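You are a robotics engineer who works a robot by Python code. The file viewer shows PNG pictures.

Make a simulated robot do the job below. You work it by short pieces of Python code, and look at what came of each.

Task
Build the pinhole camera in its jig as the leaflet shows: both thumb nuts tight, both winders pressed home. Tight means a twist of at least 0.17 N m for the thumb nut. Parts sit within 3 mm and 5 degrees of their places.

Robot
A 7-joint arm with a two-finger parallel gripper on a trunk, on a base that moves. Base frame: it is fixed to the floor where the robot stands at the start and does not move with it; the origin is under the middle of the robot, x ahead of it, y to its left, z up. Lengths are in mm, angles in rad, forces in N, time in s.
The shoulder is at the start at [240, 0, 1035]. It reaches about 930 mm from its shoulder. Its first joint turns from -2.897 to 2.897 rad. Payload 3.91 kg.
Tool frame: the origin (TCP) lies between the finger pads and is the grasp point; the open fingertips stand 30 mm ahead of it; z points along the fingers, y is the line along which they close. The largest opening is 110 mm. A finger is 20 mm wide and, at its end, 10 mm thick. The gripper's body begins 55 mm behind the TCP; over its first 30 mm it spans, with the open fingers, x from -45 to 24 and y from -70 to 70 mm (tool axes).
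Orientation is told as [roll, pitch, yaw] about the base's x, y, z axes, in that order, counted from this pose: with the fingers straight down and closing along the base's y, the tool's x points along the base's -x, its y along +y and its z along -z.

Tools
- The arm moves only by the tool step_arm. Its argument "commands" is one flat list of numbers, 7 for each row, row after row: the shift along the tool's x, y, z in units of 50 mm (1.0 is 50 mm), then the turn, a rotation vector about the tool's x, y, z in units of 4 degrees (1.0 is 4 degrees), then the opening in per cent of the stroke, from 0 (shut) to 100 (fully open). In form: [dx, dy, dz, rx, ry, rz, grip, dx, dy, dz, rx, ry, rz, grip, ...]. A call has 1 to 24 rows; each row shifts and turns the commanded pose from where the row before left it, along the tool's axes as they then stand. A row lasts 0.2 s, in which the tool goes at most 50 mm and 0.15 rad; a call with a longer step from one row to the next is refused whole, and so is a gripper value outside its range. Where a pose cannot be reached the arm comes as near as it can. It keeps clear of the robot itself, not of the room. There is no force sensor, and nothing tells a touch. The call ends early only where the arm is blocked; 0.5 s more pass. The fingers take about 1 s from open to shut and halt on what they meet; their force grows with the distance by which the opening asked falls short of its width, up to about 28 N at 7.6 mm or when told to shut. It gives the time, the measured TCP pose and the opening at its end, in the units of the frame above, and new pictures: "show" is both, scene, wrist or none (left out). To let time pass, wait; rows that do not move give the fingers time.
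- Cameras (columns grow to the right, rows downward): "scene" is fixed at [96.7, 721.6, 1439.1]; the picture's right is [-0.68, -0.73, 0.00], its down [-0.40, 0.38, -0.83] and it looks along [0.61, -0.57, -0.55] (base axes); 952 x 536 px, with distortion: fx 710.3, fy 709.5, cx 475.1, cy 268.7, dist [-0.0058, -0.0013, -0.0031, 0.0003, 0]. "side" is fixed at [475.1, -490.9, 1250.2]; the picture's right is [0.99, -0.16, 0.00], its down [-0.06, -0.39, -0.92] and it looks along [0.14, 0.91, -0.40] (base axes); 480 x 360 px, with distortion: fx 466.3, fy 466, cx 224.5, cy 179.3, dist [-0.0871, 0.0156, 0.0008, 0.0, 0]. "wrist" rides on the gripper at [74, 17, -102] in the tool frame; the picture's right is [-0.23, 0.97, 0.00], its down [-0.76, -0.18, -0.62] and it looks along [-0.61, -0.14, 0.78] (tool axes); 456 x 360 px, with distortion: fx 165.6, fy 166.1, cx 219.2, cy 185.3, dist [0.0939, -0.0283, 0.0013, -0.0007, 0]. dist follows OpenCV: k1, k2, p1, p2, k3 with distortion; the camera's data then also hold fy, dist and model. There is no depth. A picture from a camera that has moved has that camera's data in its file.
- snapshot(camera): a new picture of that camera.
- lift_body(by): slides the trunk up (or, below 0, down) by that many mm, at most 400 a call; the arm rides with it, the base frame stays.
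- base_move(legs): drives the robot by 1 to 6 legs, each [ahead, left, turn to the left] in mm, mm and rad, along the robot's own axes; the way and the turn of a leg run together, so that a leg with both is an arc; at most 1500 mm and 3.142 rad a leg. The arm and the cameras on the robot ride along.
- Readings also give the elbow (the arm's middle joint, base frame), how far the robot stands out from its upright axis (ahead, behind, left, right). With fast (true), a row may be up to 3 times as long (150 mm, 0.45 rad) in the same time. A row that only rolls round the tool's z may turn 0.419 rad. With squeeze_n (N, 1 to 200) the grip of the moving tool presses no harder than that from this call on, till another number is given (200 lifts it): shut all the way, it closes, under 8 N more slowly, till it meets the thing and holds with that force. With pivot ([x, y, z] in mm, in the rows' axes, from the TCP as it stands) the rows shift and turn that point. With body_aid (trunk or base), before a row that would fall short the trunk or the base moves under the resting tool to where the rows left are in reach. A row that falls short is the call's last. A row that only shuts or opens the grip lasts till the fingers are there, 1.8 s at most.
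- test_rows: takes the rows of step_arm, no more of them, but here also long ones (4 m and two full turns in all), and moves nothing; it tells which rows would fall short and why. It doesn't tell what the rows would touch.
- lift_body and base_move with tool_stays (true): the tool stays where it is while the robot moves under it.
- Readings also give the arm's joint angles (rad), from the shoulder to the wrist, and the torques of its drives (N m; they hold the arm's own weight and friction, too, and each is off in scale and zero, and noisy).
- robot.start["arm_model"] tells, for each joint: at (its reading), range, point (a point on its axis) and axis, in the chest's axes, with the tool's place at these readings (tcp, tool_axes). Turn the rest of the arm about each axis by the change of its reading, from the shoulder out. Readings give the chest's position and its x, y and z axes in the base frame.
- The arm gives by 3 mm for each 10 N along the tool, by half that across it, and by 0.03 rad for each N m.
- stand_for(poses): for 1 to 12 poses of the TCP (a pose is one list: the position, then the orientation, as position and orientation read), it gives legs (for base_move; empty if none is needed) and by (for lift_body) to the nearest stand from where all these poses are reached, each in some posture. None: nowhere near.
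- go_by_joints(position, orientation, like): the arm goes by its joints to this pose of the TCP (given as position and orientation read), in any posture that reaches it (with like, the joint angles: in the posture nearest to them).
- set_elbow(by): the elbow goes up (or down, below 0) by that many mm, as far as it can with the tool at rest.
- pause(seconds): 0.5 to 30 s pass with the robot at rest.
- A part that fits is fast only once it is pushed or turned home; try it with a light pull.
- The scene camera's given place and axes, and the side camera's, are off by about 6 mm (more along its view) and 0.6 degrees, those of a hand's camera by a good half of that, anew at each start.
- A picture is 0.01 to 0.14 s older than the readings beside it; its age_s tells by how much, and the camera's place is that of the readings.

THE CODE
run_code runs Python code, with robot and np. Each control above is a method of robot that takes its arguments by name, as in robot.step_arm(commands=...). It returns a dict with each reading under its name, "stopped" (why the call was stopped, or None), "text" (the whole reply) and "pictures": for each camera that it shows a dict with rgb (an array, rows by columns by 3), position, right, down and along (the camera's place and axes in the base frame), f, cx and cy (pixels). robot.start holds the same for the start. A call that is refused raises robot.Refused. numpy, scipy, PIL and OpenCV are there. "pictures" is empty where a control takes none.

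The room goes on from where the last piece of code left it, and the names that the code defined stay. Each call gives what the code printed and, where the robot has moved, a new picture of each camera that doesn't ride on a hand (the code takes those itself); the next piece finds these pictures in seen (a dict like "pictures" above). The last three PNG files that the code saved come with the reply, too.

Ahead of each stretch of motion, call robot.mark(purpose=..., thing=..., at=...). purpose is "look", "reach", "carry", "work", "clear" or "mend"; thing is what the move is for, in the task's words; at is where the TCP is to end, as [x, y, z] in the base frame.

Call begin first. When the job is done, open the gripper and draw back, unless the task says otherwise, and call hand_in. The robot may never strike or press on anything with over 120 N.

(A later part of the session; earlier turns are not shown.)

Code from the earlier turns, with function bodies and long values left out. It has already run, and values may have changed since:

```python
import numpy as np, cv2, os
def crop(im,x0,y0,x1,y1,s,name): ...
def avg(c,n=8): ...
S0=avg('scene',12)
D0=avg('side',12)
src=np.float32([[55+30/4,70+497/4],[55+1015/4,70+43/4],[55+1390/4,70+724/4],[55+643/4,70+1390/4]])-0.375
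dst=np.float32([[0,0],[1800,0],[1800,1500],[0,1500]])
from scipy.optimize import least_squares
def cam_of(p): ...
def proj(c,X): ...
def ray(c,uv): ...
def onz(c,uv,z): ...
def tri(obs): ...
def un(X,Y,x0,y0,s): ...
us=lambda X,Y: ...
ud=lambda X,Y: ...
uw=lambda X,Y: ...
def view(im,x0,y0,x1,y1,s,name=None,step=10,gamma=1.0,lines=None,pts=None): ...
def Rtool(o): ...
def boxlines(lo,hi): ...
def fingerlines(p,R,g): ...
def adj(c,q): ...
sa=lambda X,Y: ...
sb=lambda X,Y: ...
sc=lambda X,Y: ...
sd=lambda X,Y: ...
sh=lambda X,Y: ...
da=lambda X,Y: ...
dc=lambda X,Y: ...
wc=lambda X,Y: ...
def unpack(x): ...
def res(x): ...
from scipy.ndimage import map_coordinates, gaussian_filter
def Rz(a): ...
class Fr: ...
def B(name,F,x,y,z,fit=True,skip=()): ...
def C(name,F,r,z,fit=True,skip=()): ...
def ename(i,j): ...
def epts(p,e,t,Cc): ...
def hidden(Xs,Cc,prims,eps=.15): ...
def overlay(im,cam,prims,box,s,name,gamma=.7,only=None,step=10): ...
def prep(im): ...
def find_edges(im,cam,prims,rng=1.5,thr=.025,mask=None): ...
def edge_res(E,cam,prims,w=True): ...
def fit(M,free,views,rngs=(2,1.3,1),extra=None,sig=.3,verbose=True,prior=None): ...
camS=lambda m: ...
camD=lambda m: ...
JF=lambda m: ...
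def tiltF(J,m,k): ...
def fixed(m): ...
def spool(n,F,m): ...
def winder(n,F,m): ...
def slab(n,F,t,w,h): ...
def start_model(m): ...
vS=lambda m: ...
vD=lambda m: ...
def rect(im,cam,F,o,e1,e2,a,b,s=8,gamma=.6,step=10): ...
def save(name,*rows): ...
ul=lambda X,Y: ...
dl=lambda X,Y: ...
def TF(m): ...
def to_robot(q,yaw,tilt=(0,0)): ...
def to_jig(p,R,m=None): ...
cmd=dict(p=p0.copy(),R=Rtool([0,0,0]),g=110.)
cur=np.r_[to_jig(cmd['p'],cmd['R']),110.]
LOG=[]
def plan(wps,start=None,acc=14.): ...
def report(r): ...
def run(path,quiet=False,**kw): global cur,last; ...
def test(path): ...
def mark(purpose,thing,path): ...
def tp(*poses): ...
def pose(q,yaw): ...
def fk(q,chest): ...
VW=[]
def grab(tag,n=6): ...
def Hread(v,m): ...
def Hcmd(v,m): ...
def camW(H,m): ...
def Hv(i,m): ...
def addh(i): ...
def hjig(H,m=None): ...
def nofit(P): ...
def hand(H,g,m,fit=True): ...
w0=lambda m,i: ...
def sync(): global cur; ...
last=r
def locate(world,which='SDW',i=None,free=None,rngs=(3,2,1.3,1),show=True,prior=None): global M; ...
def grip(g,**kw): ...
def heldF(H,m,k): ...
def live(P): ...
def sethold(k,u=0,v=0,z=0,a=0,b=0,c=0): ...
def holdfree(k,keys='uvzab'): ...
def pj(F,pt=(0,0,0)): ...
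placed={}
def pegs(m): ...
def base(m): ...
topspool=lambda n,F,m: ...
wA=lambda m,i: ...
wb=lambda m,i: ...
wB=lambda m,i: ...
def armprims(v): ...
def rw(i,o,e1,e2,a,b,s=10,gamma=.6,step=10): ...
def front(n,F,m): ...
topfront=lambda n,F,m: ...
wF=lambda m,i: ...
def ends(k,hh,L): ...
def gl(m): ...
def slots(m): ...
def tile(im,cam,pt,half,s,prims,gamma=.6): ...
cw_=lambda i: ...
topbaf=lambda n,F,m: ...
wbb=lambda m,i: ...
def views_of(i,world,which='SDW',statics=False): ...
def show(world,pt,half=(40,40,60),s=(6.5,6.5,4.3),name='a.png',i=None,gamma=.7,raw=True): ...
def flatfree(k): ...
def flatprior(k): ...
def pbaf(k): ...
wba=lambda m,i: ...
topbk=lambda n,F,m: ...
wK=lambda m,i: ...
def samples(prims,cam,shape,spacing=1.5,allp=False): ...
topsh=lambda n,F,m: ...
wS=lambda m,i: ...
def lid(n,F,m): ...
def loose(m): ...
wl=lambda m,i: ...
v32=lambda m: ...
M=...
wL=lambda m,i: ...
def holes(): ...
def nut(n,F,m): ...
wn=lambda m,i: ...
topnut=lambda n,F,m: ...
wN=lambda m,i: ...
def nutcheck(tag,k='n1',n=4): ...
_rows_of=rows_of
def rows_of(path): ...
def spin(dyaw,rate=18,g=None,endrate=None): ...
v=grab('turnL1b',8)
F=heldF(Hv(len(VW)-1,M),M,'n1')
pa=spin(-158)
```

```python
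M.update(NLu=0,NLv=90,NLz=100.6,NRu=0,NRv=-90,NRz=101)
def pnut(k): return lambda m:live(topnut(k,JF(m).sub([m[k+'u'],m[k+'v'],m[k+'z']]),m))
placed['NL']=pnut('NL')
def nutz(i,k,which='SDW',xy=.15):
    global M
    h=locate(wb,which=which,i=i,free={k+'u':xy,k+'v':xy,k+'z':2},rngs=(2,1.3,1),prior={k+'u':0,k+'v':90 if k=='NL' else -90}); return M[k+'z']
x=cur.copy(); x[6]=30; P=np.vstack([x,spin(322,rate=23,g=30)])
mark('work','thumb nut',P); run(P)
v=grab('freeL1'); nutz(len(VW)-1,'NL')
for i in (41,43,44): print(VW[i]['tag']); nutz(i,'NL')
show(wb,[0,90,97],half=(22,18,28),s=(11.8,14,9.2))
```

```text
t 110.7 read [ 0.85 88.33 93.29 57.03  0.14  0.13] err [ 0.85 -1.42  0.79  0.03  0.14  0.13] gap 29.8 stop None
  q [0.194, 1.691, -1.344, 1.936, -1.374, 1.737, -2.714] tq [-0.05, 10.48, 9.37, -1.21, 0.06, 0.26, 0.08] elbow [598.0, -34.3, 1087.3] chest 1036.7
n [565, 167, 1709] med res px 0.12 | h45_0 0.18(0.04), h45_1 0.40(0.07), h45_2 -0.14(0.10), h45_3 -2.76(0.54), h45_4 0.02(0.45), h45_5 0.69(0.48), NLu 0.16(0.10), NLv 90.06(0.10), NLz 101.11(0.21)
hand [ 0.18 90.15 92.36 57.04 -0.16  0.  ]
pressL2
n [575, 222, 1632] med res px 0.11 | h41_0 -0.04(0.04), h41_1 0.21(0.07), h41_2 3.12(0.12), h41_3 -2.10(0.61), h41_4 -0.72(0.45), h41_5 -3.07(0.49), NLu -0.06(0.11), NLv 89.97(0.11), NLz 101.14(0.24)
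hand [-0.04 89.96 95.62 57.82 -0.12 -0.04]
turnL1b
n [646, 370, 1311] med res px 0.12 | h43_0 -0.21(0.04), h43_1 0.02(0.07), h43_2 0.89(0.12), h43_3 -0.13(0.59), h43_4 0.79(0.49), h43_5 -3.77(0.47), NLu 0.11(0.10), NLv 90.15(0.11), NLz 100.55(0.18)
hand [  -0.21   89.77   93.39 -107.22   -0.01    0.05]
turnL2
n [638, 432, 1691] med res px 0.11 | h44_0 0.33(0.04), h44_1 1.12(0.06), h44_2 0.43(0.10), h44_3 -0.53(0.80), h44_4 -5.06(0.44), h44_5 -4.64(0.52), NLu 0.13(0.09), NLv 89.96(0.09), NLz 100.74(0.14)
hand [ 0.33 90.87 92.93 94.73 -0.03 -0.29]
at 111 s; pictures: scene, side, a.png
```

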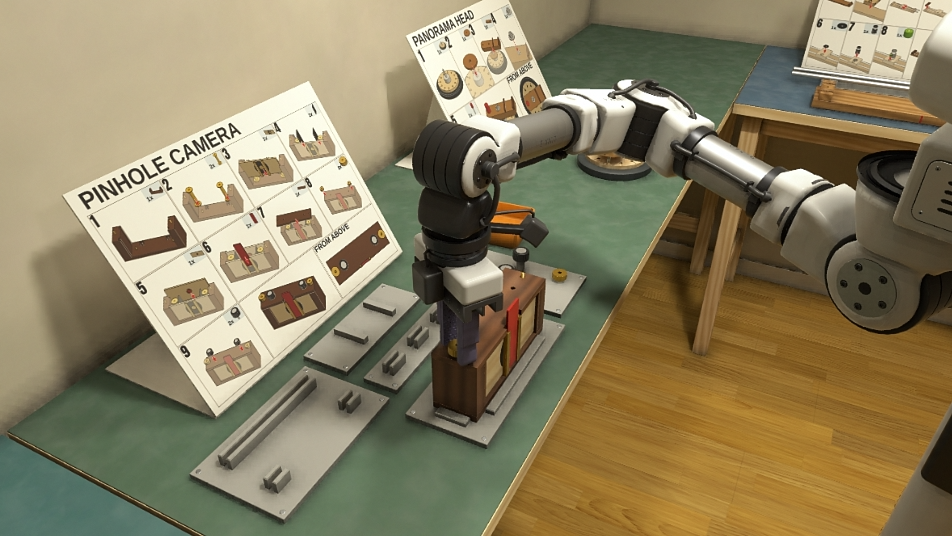

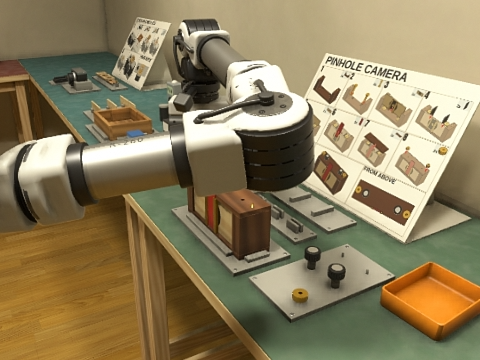

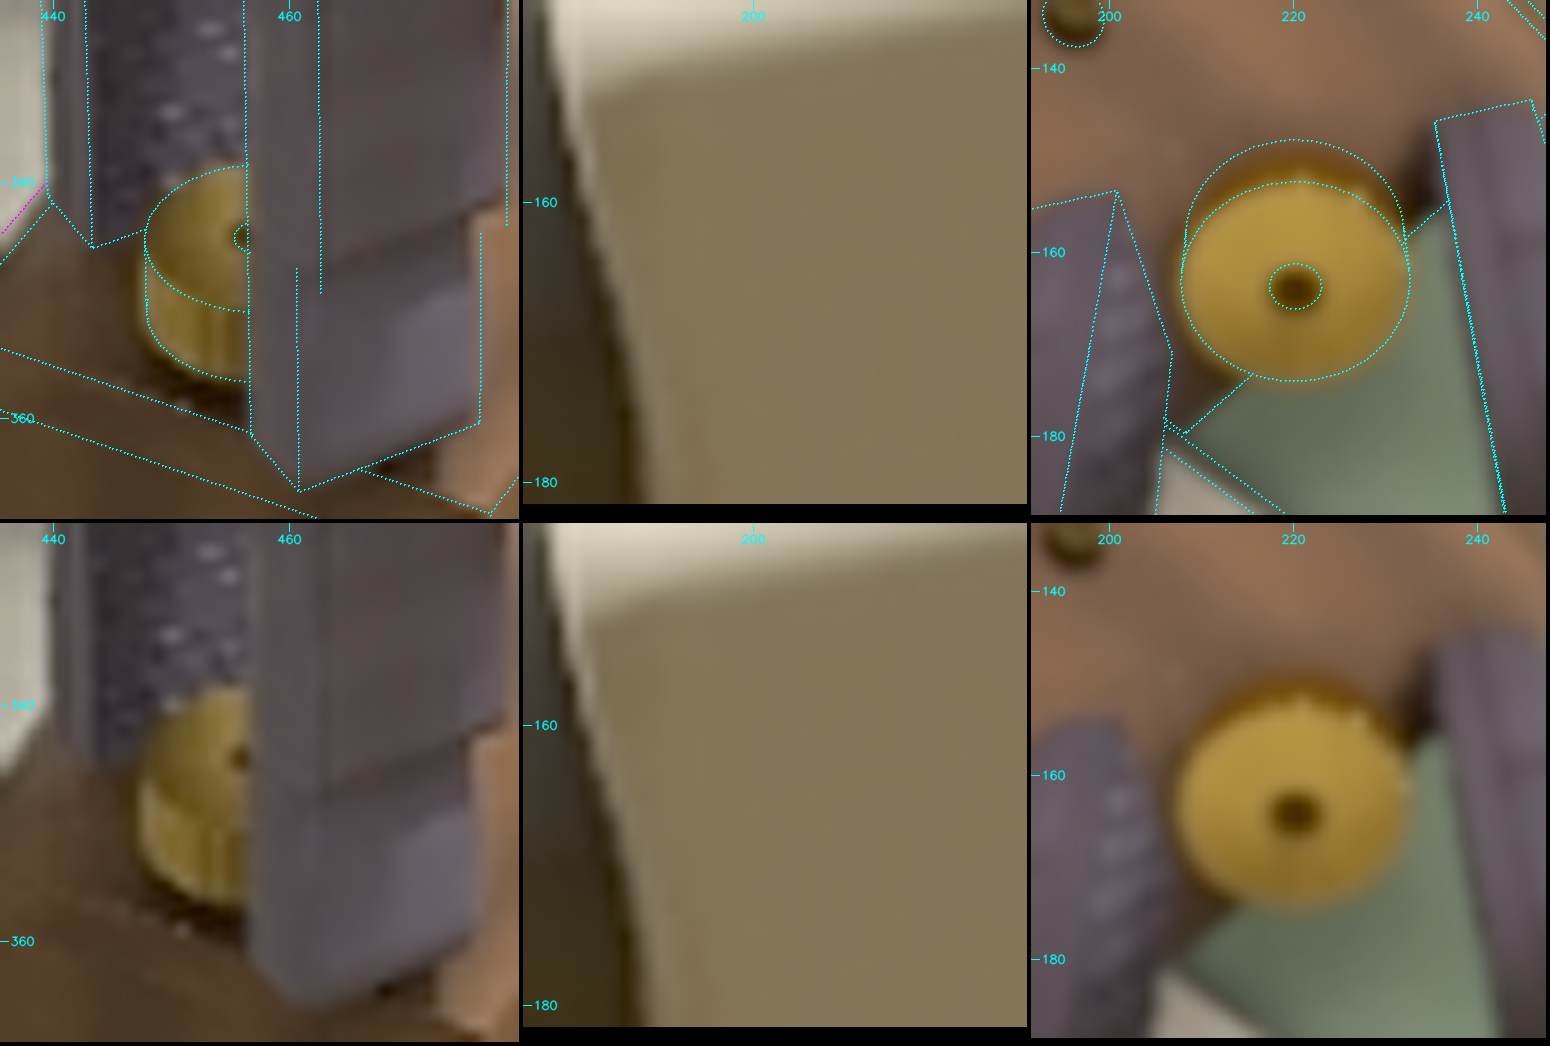

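```python
ids=[40,41,43,44,45]
bx=(442,334,466,362)
row=[view(VW[i]['S'],*bx,13,None,gamma=.6,step=5) for i in ids]
M['NLz']=101.1
row2=[overlay(VW[i]['S'],camS(M),pnut('NL')(M),bx,13,None,gamma=.6,step=5) for i in ids]
row3=[]
for i in ids:
    c=camW(Hv(i,M),M); q=np.round(proj(c,JF(M)([0,90,99]))[0]).astype(int); row3.append(overlay(VW[i]['W'],c,pnut('NL')(M),(q[0]-17,q[1]-19,q[0]+17,q[1]+17),9.18,None,gamma=.8,step=0))
save('a.png',row,row2,row3)
for c_,p_,R_,r_ in LOG[-8:]: print(np.round(c_,1),r_['clock'],r_['finger_gap'],r_['joint torques'],r_['joint angles'][-1])
```

```text
[  0.6  89.2 111.5  58.    0.    0.    0. ] 98.8 20.8 [-0.16, 10.26, 9.27, -2.57, -0.08, 0.01, 0.15] -2.744
[  0.6  89.2 104.   58.    0.    0.    0. ] 99.5 20.8 [-1.28, 10.65, 9.04, -2.36, 0.01, 0.27, 0.0] -2.74
[-0.2 89.9 97.  58.   0.   0.   0. ] 100.3 20.8 [-0.56, 10.41, 9.0, -2.21, -0.08, 0.22, -0.02] -2.735
[ 0.  89.8 95.  58.   0.   0.   0. ] 100.9 20.8 [-0.23, 10.27, 8.62, -1.76, -0.15, 0.02, 0.08] -2.733
[ 0.  89.8 92.5 58.   0.   0.   0. ] 101.5 20.8 [-0.78, 8.99, 5.67, -0.7, -0.04, 0.0, 0.09] -2.733
[   0.    89.8   92.5 -107.     0.     0.     0. ] 104.1 19.8 [-1.16, 9.55, 8.82, -2.86, -0.04, -0.08, 0.03] 0.106
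[   0.    89.8   92.5 -265.     0.     0.     0. ] 106.5 19.8 [-0.74, 9.57, 7.6, -3.28, 0.18, 0.11, 0.12] 2.836
[ 0.  89.8 92.5 57.   0.   0.  30. ] 110.7 29.8 [-0.05, 10.48, 9.37, -1.21, 0.06, 0.26, 0.08] -2.714
at 111 s; pictures: a.png
```

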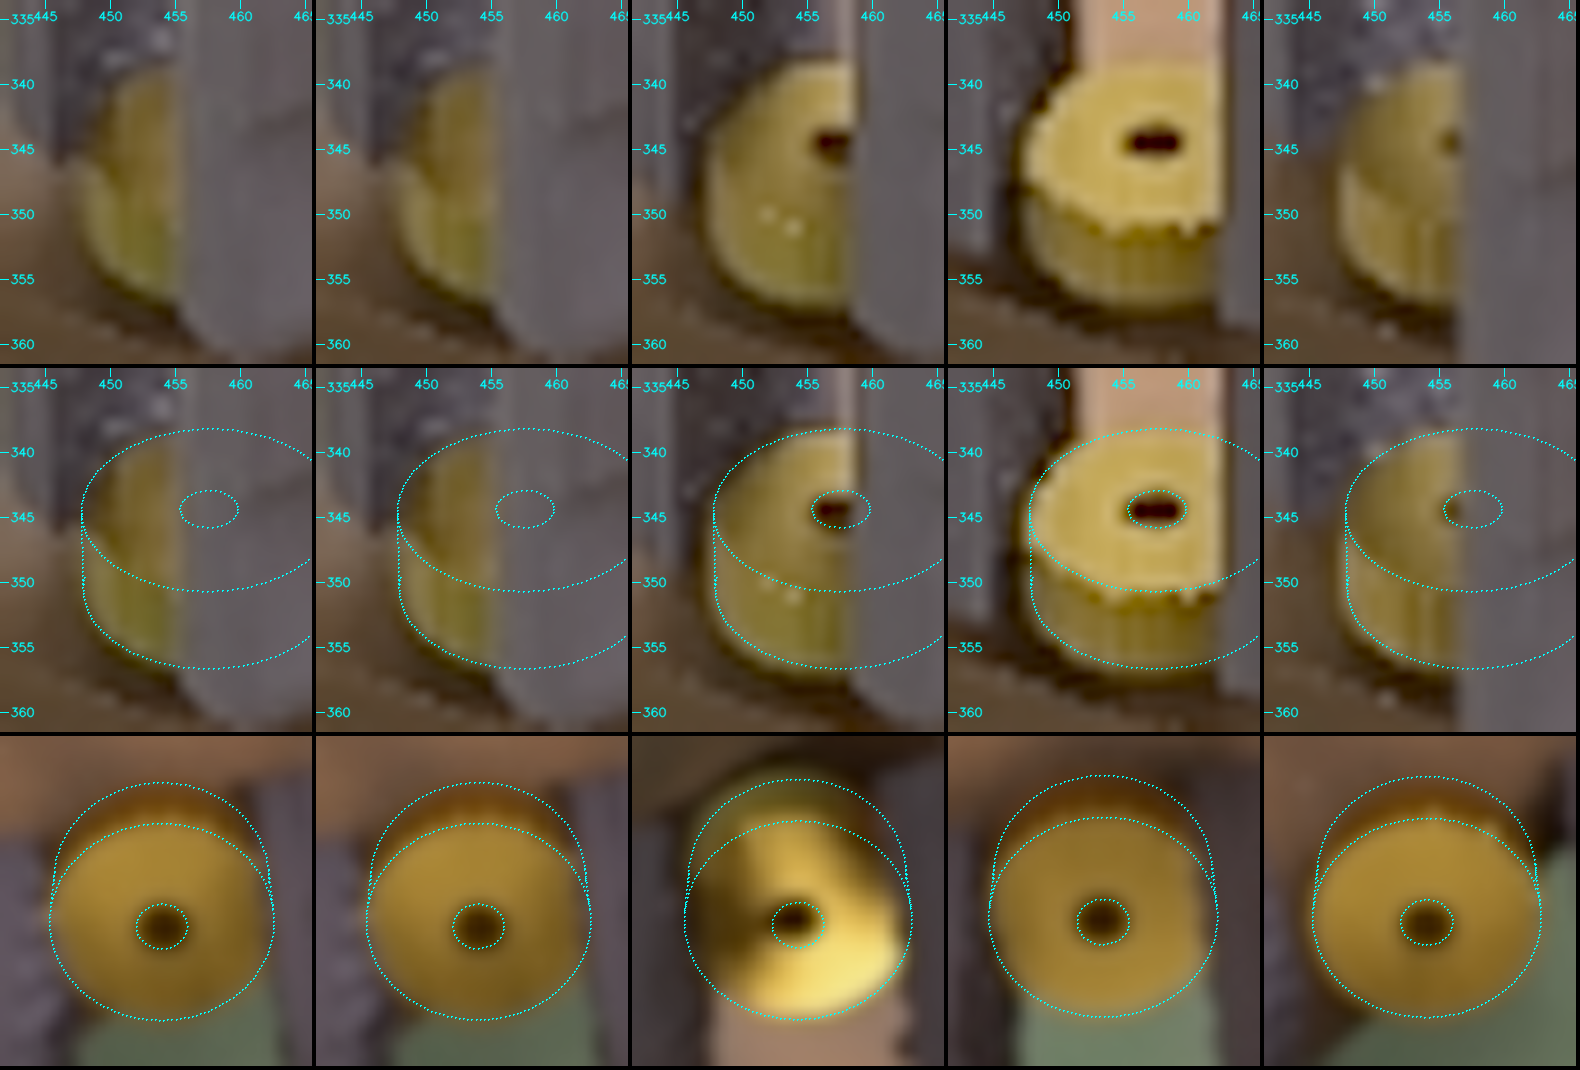

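```python
def tq(n=3):
    T=[last['joint torques']]
    for i in range(n-1): T.append(robot.pause(seconds=.5)['joint torques'])
    T=np.array(T); print('tq7',T[:,6],'mean',T.mean(0).round(2)); return T[:,6].mean()
robot.mark(purpose='work',thing='thumb nut',at=[float(x) for x in cmd['p'].round(1)])
grip(0); 
run(spin(-12,rate=4)); tq(3)
v=grab('probeL',4); nutz(len(VW)-1,'NL','SW')
```

```text
t 111.7 read [ 0.69 88.18 93.39 57.08  0.14  0.13] err [ 0.69 -1.57  0.89  0.08  0.14  0.13] gap 20.6 stop None
  q [0.194, 1.691, -1.344, 1.936, -1.374, 1.737, -2.714] tq [-0.74, 10.89, 9.28, -1.66, -0.05, 0.18, 0.06] elbow [598.0, -34.3, 1087.3] chest 1036.7
t 112.8 read [ 0.98 88.62 93.39 44.88 -0.03  0.14] err [ 0.98 -1.13  0.89 -0.12 -0.03  0.14] gap 19.9 stop None
  q [0.194, 1.707, -1.354, 1.934, -1.361, 1.723, -2.505] tq [-1.77, 11.38, 10.27, -1.98, 0.17, -0.52, 0.1] elbow [597.0, -36.8, 1094.1] chest 1036.6
tq7 [0.1  0.07 0.08] mean [-2.06 11.16 10.5  -1.73  0.15 -0.49  0.08]
n [540, 1506] med res px 0.14 | h46_0 0.11(0.05), h46_1 0.32(0.08), h46_2 0.07(0.11), h46_3 -2.23(0.57), h46_4 1.57(0.49), h46_5 0.10(0.44), NLu 0.06(0.13), NLv 90.15(0.12), NLz 101.37(0.32)
hand [ 0.11 90.07 92.57 45.01 -0.13  0.09]
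at 114 s; pictures: scene, side
```

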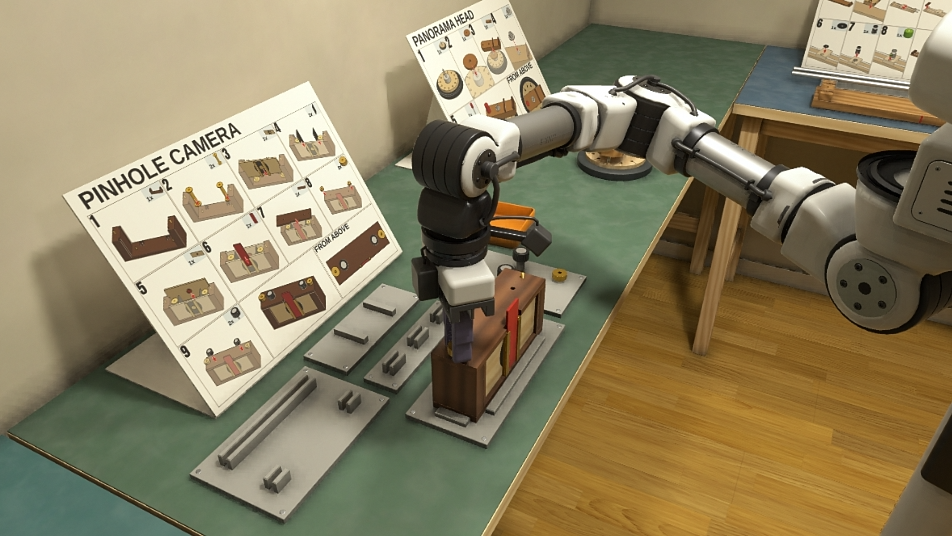

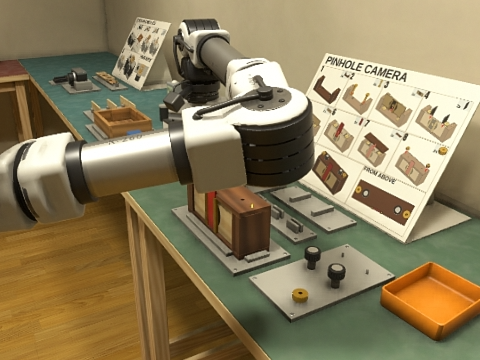

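```python
def enh(im,bx,s,lo=0,hi=130,g=.8):
    a=np.clip((im-lo)/(hi-lo),0,1)*255; return view(a,*bx,s,None,gamma=g,step=5)
bx=(188,154,218,178)
def rings(cam,u,v,zs,r):
    a=np.linspace(0,2*np.pi,40); return [proj(cam,JF(M)(np.stack([u+r*np.cos(a),v+r*np.sin(a),np.full(40,z)],1))) for z in zs]
r1=[enh(VW[43]['D'],bx,17),enh(VW[44]['D'],bx,17),enh(VW[36]['D'],bx,17)]
r1[2]=view(np.clip(VW[43]['D']/130,0,1)*255,*bx,17,None,gamma=.8,step=5,lines=rings(camD(M),0,90,[86.2,89],7)+rings(camD(M),0,90,[101,92.4],11))
bx2=(285,284,315,308)
r2=[enh(D0['f32'],bx2,17,0,220),enh(VW[38]['D'],bx2,17,0,220),enh(VW[38]['D'],(268,268,298,292),17,0,220)]
r3=[enh(VW[38]['S'],(540,262,572,298),14,0,220),enh(VW[39]['S'],(442,330,474,366),14,0,130),enh(VW[38]['S'],(442,326,474,362),14,0,130)]
save('a.png',r1,r2,r3)
L=cv2.warpPerspective(S0['rgb'],cv2.getPerspectiveTransform(src,dst),(1800,1500),flags=cv2.INTER_CUBIC)
save('b.png',[view(S0['f32'],255,272,330,332,11,None,step=0),view(S0['f32'],312,150,355,200,13,None,step=0)],[view(D0['f32'],308,146,352,198,12,None,step=0),view(D0['f32'],385,135,452,190,12,None,step=0)])
```

```text
at 114 s; pictures: a.png, b.png
```

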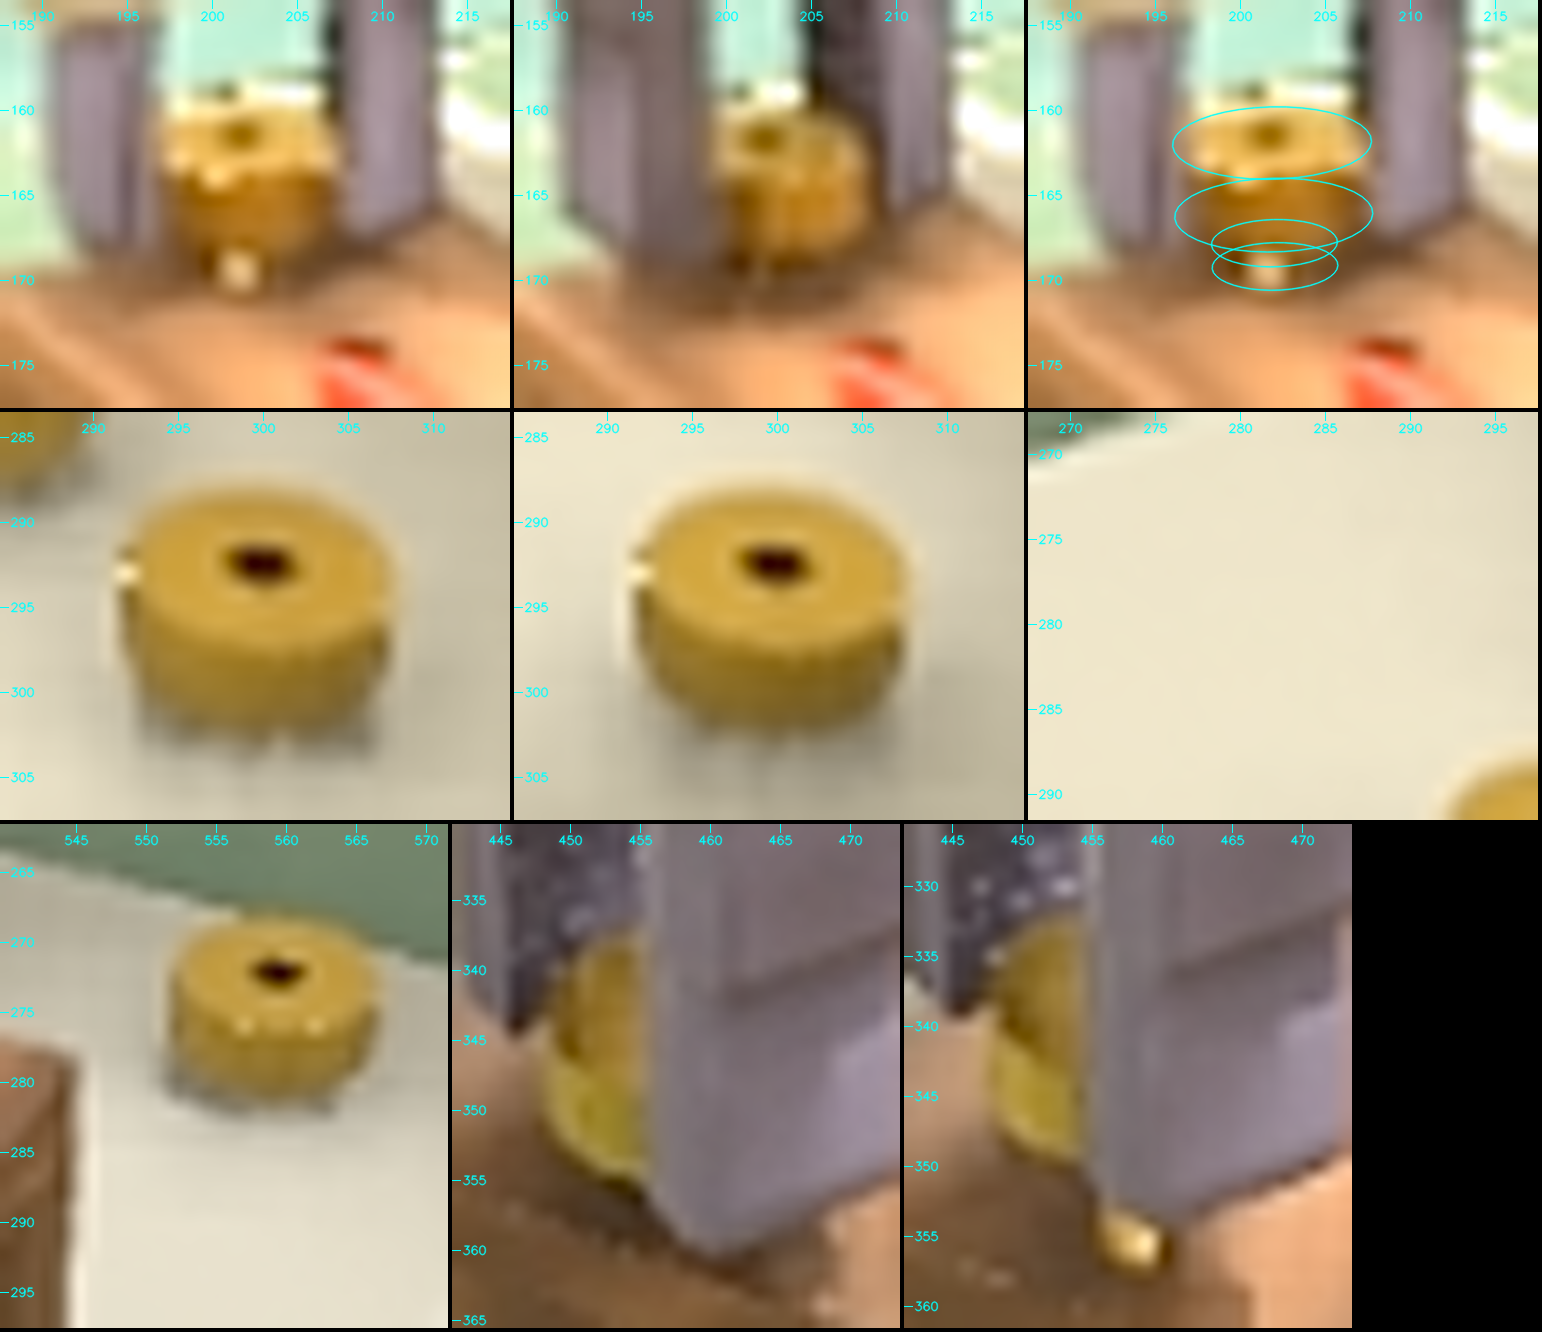

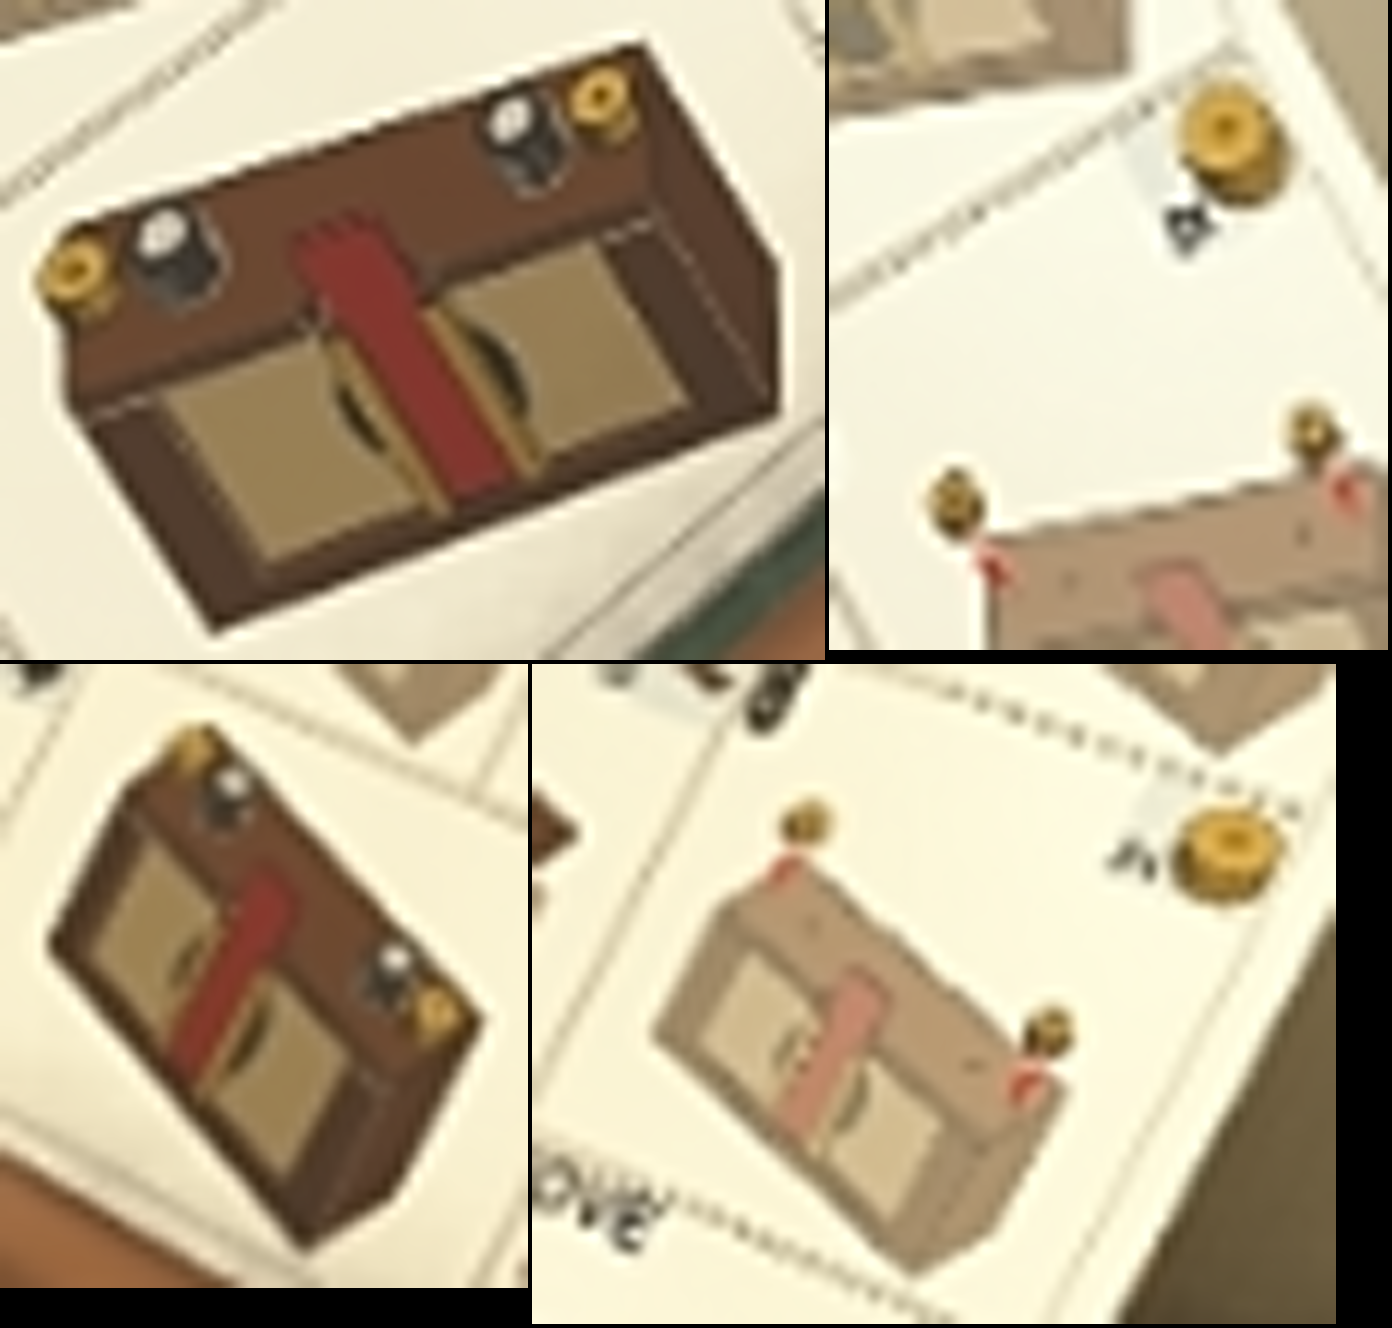

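```python
def spin2(dyaw,rate=18,tail=(8,4,2),g=None):
    s=np.sign(dyaw); rest=abs(dyaw)-sum(tail)-rate/2; n=max(1,int(np.ceil(rest/rate)))
    d=np.r_[rate/2,np.full(n,rest/n),tail]; P=np.tile(cur,(len(d),1)); P[:,3]+=s*np.cumsum(d)
    if g is not None: P[:,6]=g
    return P
x=cur.copy(); x[2]-=1.5; P=spin2(-152); P[:,2]=x[2]; P=np.vstack([x,P])
mark('work','thumb nut',P); run(P)
v=grab('turnL3',6); nutz(len(VW)-1,'NL','SW')
run(spin2(-158))
v=grab('turnL4',6); nutz(len(VW)-1,'NL','SW')
ids=[43,len(VW)-2,44,len(VW)-1]; bx=(442,334,468,362); M['NLz']=101.1
save('a.png',[overlay(VW[i]['S'],camS(M),pnut('NL')(M),bx,15,None,gamma=.6,step=5) for i in ids],[enh(VW[i]['D'],(190,154,214,178),16.25) for i in ids])
```

```text
t 116.7 read [   0.7    88.79   91.39 -107.01    0.4    -0.18] err [ 0.7  -0.96  0.39 -0.01  0.4  -0.18] gap 19.9 stop None
  q [0.232, 1.925, -1.497, 1.939, -1.213, 1.504, 0.086] tq [1.03, 10.37, 7.65, -3.54, -0.11, 0.53, 0.1] elbow [577.7, -42.9, 1161.6] chest 1035.7
n [662, 1276] med res px 0.13 | h47_0 -0.23(0.05), h47_1 0.59(0.08), h47_2 0.63(0.12), h47_3 8.01(0.62), h47_4 -1.67(0.49), h47_5 4.61(0.49), NLu -0.12(0.11), NLv 89.96(0.13), NLz 100.44(0.23)
hand [  -0.23   90.34   91.63 -106.74    0.46   -0.09]
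t 119.3 read [ 1.06 88.64 90.99 94.96  0.01 -0.  ] err [ 1.06 -1.11 -0.01 -0.04  0.01  0.  ] gap 19.9 stop None
  q [0.229, 1.939, -1.506, 1.936, -1.203, 1.499, 2.84] tq [-2.85, 9.87, 7.86, -2.58, 0.28, -0.41, 0.08] elbow [572.3, -42.5, 1164.9] chest 1034.7
n [647, 1605] med res px 0.11 | h48_0 0.25(0.04), h48_1 0.06(0.06), h48_2 0.37(0.10), h48_3 1.40(0.82), h48_4 -0.41(0.44), h48_5 5.30(0.53), NLu 0.00(0.10), NLv 90.11(0.09), NLz 99.76(0.14)
hand [ 0.25 89.81 91.37 95.3   0.08 -0.02]
at 119 s; pictures: scene, side, a.png
```

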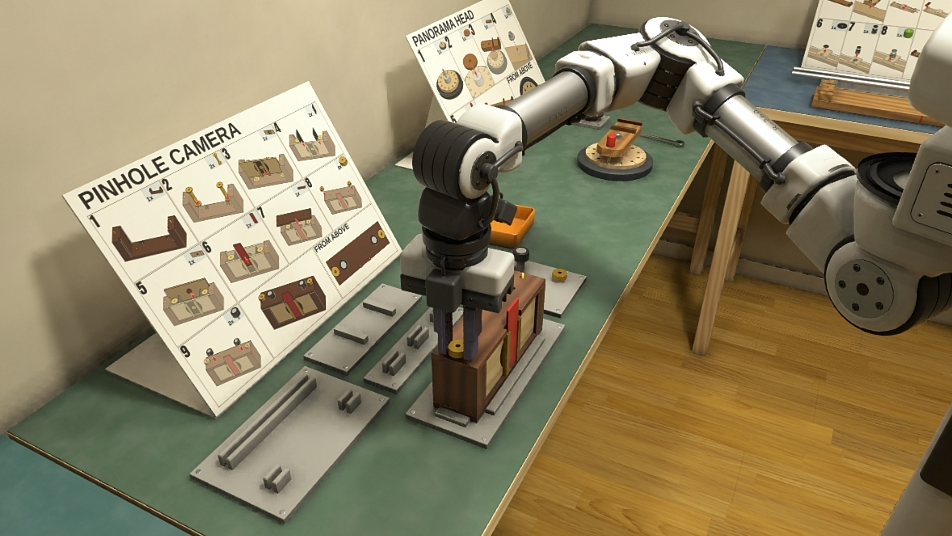

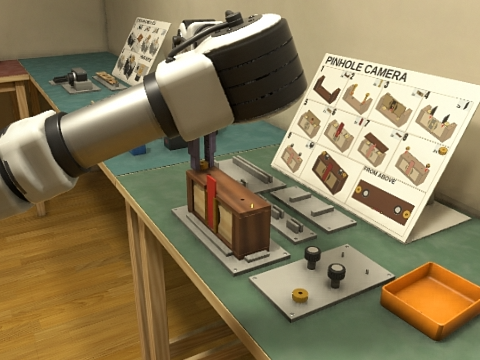

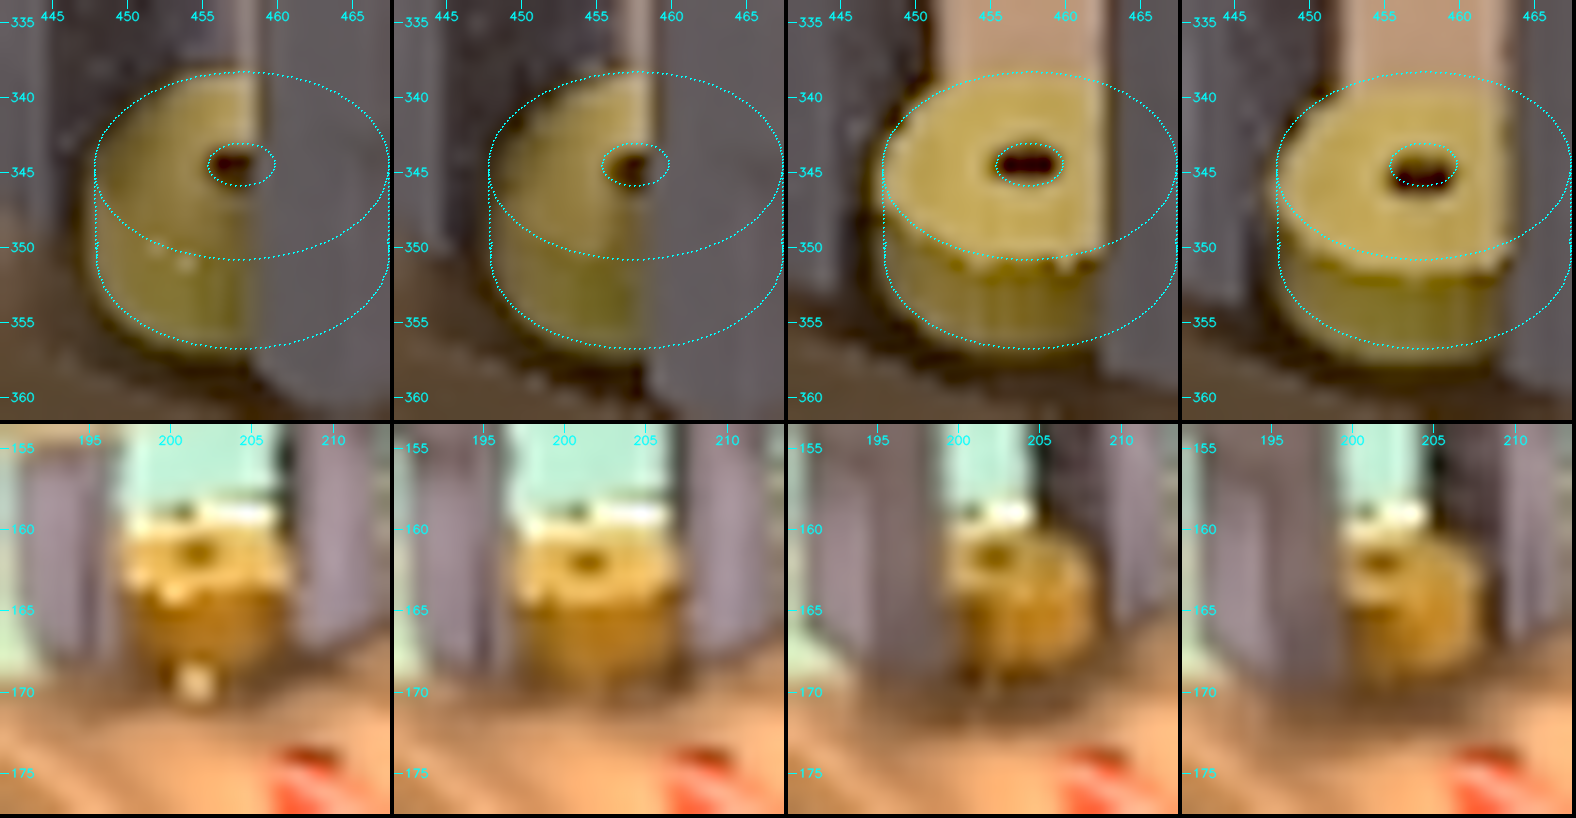

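```python
def rewind(d=322,g=28):
    x=cur.copy(); x[6]=g; P=np.vstack([x,spin(d,rate=23.5,g=g)]); y=P[-1].copy(); y[6]=0
    return np.vstack([P,y])
P=rewind(); mark('work','thumb nut',P); run(P,quiet=True); print(last['finger_gap'])
P=spin2(-322,rate=20); print(len(P)); run(P)
v=grab('turnL5',6); nutz(len(VW)-1,'NL','SW')
```

```text
20.4
19
t 128.6 read [ 0.07 88.99 91.59 94.78 -0.22 -0.02] err [ 0.07 -0.76  0.59 -0.22 -0.22 -0.02] gap 19.9 stop None
  q [0.227, 1.927, -1.503, 1.937, -1.215, 1.508, 2.848] tq [-0.61, 10.23, 9.76, -4.2, -0.11, 0.2, 0.03] elbow [574.9, -40.6, 1163.6] chest 1035.3
n [647, 1723] med res px 0.12 | h49_0 -0.07(0.04), h49_1 -0.07(0.06), h49_2 -0.98(0.10), h49_3 -0.46(0.81), h49_4 -0.88(0.45), h49_5 1.01(0.51), NLu -0.12(0.09), NLv 90.10(0.10), NLz 99.07(0.15)
hand [-0.07 89.68 90.02 95.06 -0.03 -0.05]
at 129 s; pictures: scene, side
```

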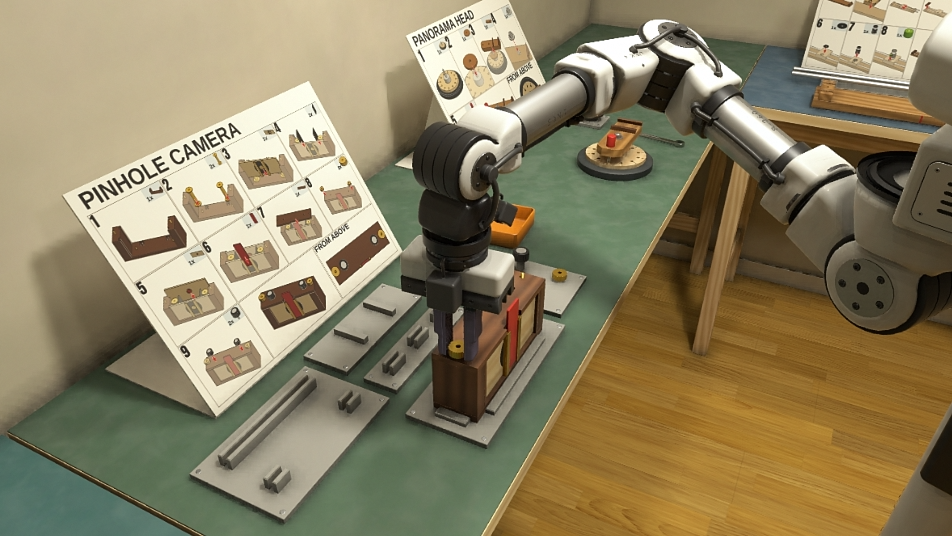

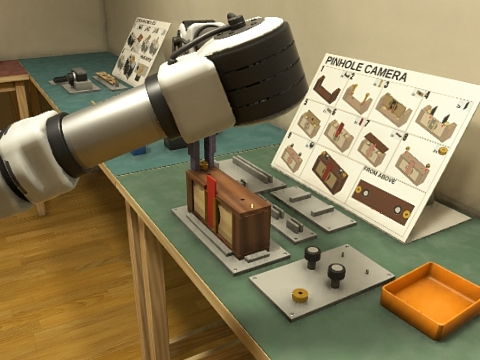

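```python
def yawerr():
    q=to_jig(np.array(last['position']),Rtool(last['orientation'])); return ((q[3]-cur[3]+180)%360)-180
def step(d,**k):
    run(spin2(d,**k) if abs(d)>=30 else spin(d,rate=max(2,abs(d)/3)),quiet=True); print('yaw %.0f lag %.2f tq7 %.2f gap %.1f'%(cur[3],yawerr(),last['joint torques'][6],last['finger_gap']),last['stopped'] or ''); return last['joint torques'][6]
P=rewind(); mark('work','thumb nut',P); run(P,quiet=True)
for d in (-190,-66,-66):
    if step(d,rate=20)>.2: break
v=grab('turnL6',6); nutz(len(VW)-1,'NL','SW')
```

```text
yaw -133 lag -0.14 tq7 0.03 gap 19.7 
yaw -199 lag -0.14 tq7 0.10 gap 19.7 
yaw -265 lag -0.16 tq7 0.10 gap 19.7 
n [639, 1672] med res px 0.11 | h50_0 0.24(0.04), h50_1 0.86(0.06), h50_2 -0.14(0.10), h50_3 2.54(0.82), h50_4 -1.73(0.44), h50_5 1.32(0.53), NLu 0.06(0.09), NLv 90.12(0.09), NLz 98.81(0.15)
hand [ 0.24 90.61 90.86 95.08  0.15 -0.1 ]
at 141 s; pictures: scene, side
```

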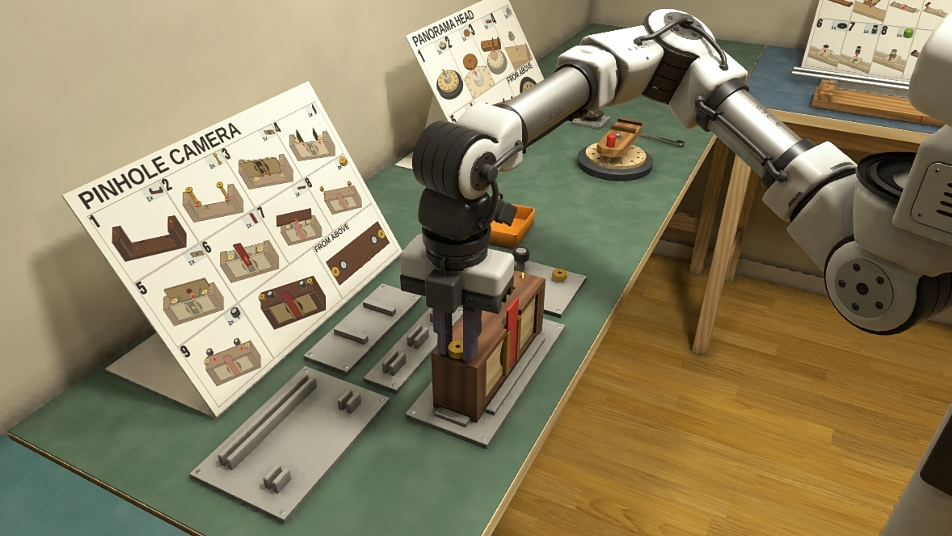

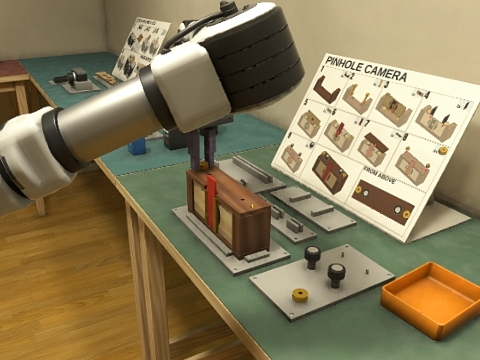

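```python
ids=[44,48,49,50]; bx=(442,334,468,362); M['NLz']=98.25
save('a.png',[overlay(VW[i]['S'],camS(M),pnut('NL')(M),bx,15,None,gamma=.6,step=5) for i in ids],[enh(VW[i]['D'],(190,154,214,178),16.25) for i in ids])
def cshift(A,Bq,box):
    x0,y0,x1,y1=box; yy,xx=np.mgrid[y0:y1,x0:x1].astype(float); a=A[y0:y1,x0:x1].mean(2); Bg=Bq.mean(2)
    def f(p): return (map_coordinates(Bg,[yy+p[1],xx+p[0]],order=3)*p[2]+p[3]-a).ravel()
    return least_squares(f,[0,0,1,0]).x[:2].round(2)
px=(proj(camS(M),JF(M)([0,90,98]))-proj(camS(M),JF(M)([0,90,99])))[0]; print('px per mm',px)
for i in ids[1:]: print(i,'hole',cshift(VW[44]['S'],VW[i]['S'],(453,341,461,349))/px[1],'face',cshift(VW[44]['S'],VW[i]['S'],(453,337,461,360))/px[1],'side',cshift(VW[44]['D'],VW[i]['D'],(201,160,207,171))/.48)
```

```text
px per mm [0.00907077 0.68815028]
48 hole [0.13078539 1.39504411] face [0.02906342 1.17706847] side [-0.0625  1.0625]
49 hole [0.40688787 2.15069301] face [0.36329274 2.03443933] side [0. 0.]
50 hole [0.         2.17975642] face [0.01453171 2.01990762] side [0.1875     1.85416667]
at 141 s; pictures: a.png
```

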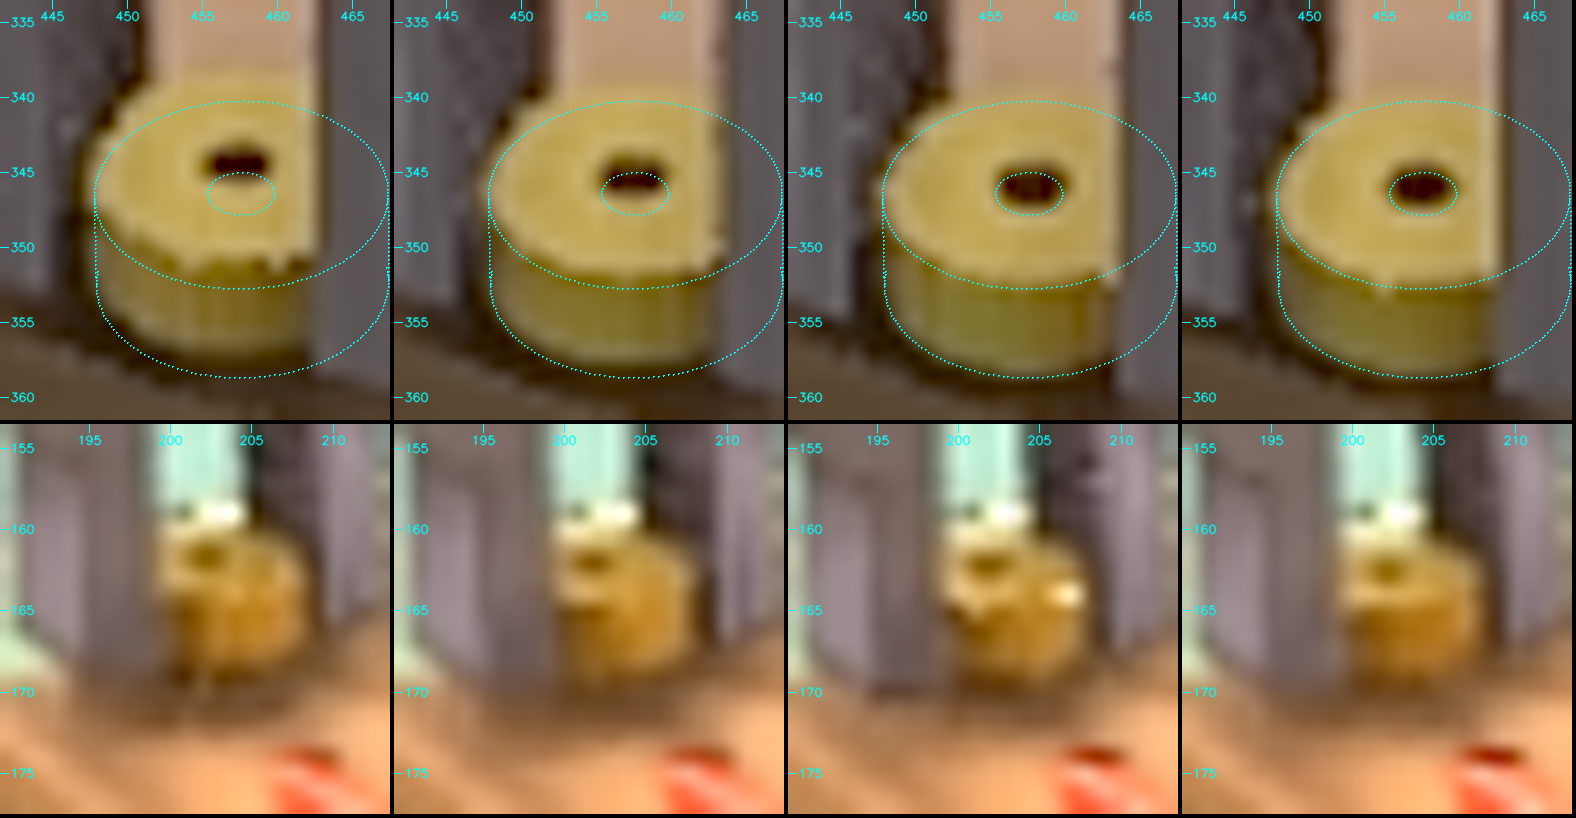

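```python
print(last['text'].split('\n')[7], last['joint angles'][6])
x=cur.copy(); x[3]-=5; t0=last['clock']; q0=last['joint angles'][6]
robot.mark(purpose='work',thing='thumb nut',at=[float(a) for a in cmd['p'].round(1)])
r=run(np.array([x])); print('dq7 deg',np.degrees(r['joint angles'][6]-q0),'dt',r['clock']-t0)
for i in range(2):
    r=robot.pause(seconds=.5); print(r['clock'],r['joint angles'][6],r['joint torques'],r['finger_gap'])
T7=np.array([l[3]['joint torques'][6] for l in LOG]); print(T7[:45].mean(),T7[:45].std())
```

```text
joints allow a turn about the tool's z of: [0.175, -5.934] 2.831
t 141.9 read [-0.62 88.94 91.99 90.09  0.18 -0.12] err [-0.62 -0.81  0.99  0.09  0.18 -0.12] gap 19.7 stop None
  q [0.234, 1.983, -1.534, 1.939, -1.173, 1.454, 2.911] tq [-0.11, 11.05, 9.03, -4.57, -0.03, 0.35, 0.15] elbow [571.4, -42.2, 1180.8] chest 1036.1
dq7 deg 4.58366236104659 dt 0.5
142.4 2.911 [-0.03, 10.67, 8.96, -4.43, -0.1, 0.45, 0.08] 19.7
142.9 2.911 [-0.11, 10.52, 9.25, -4.61, -0.09, 0.5, 0.04] 19.7
0.06977777777777779 0.047351587507771825
at 143 s; pictures: scene, side
```

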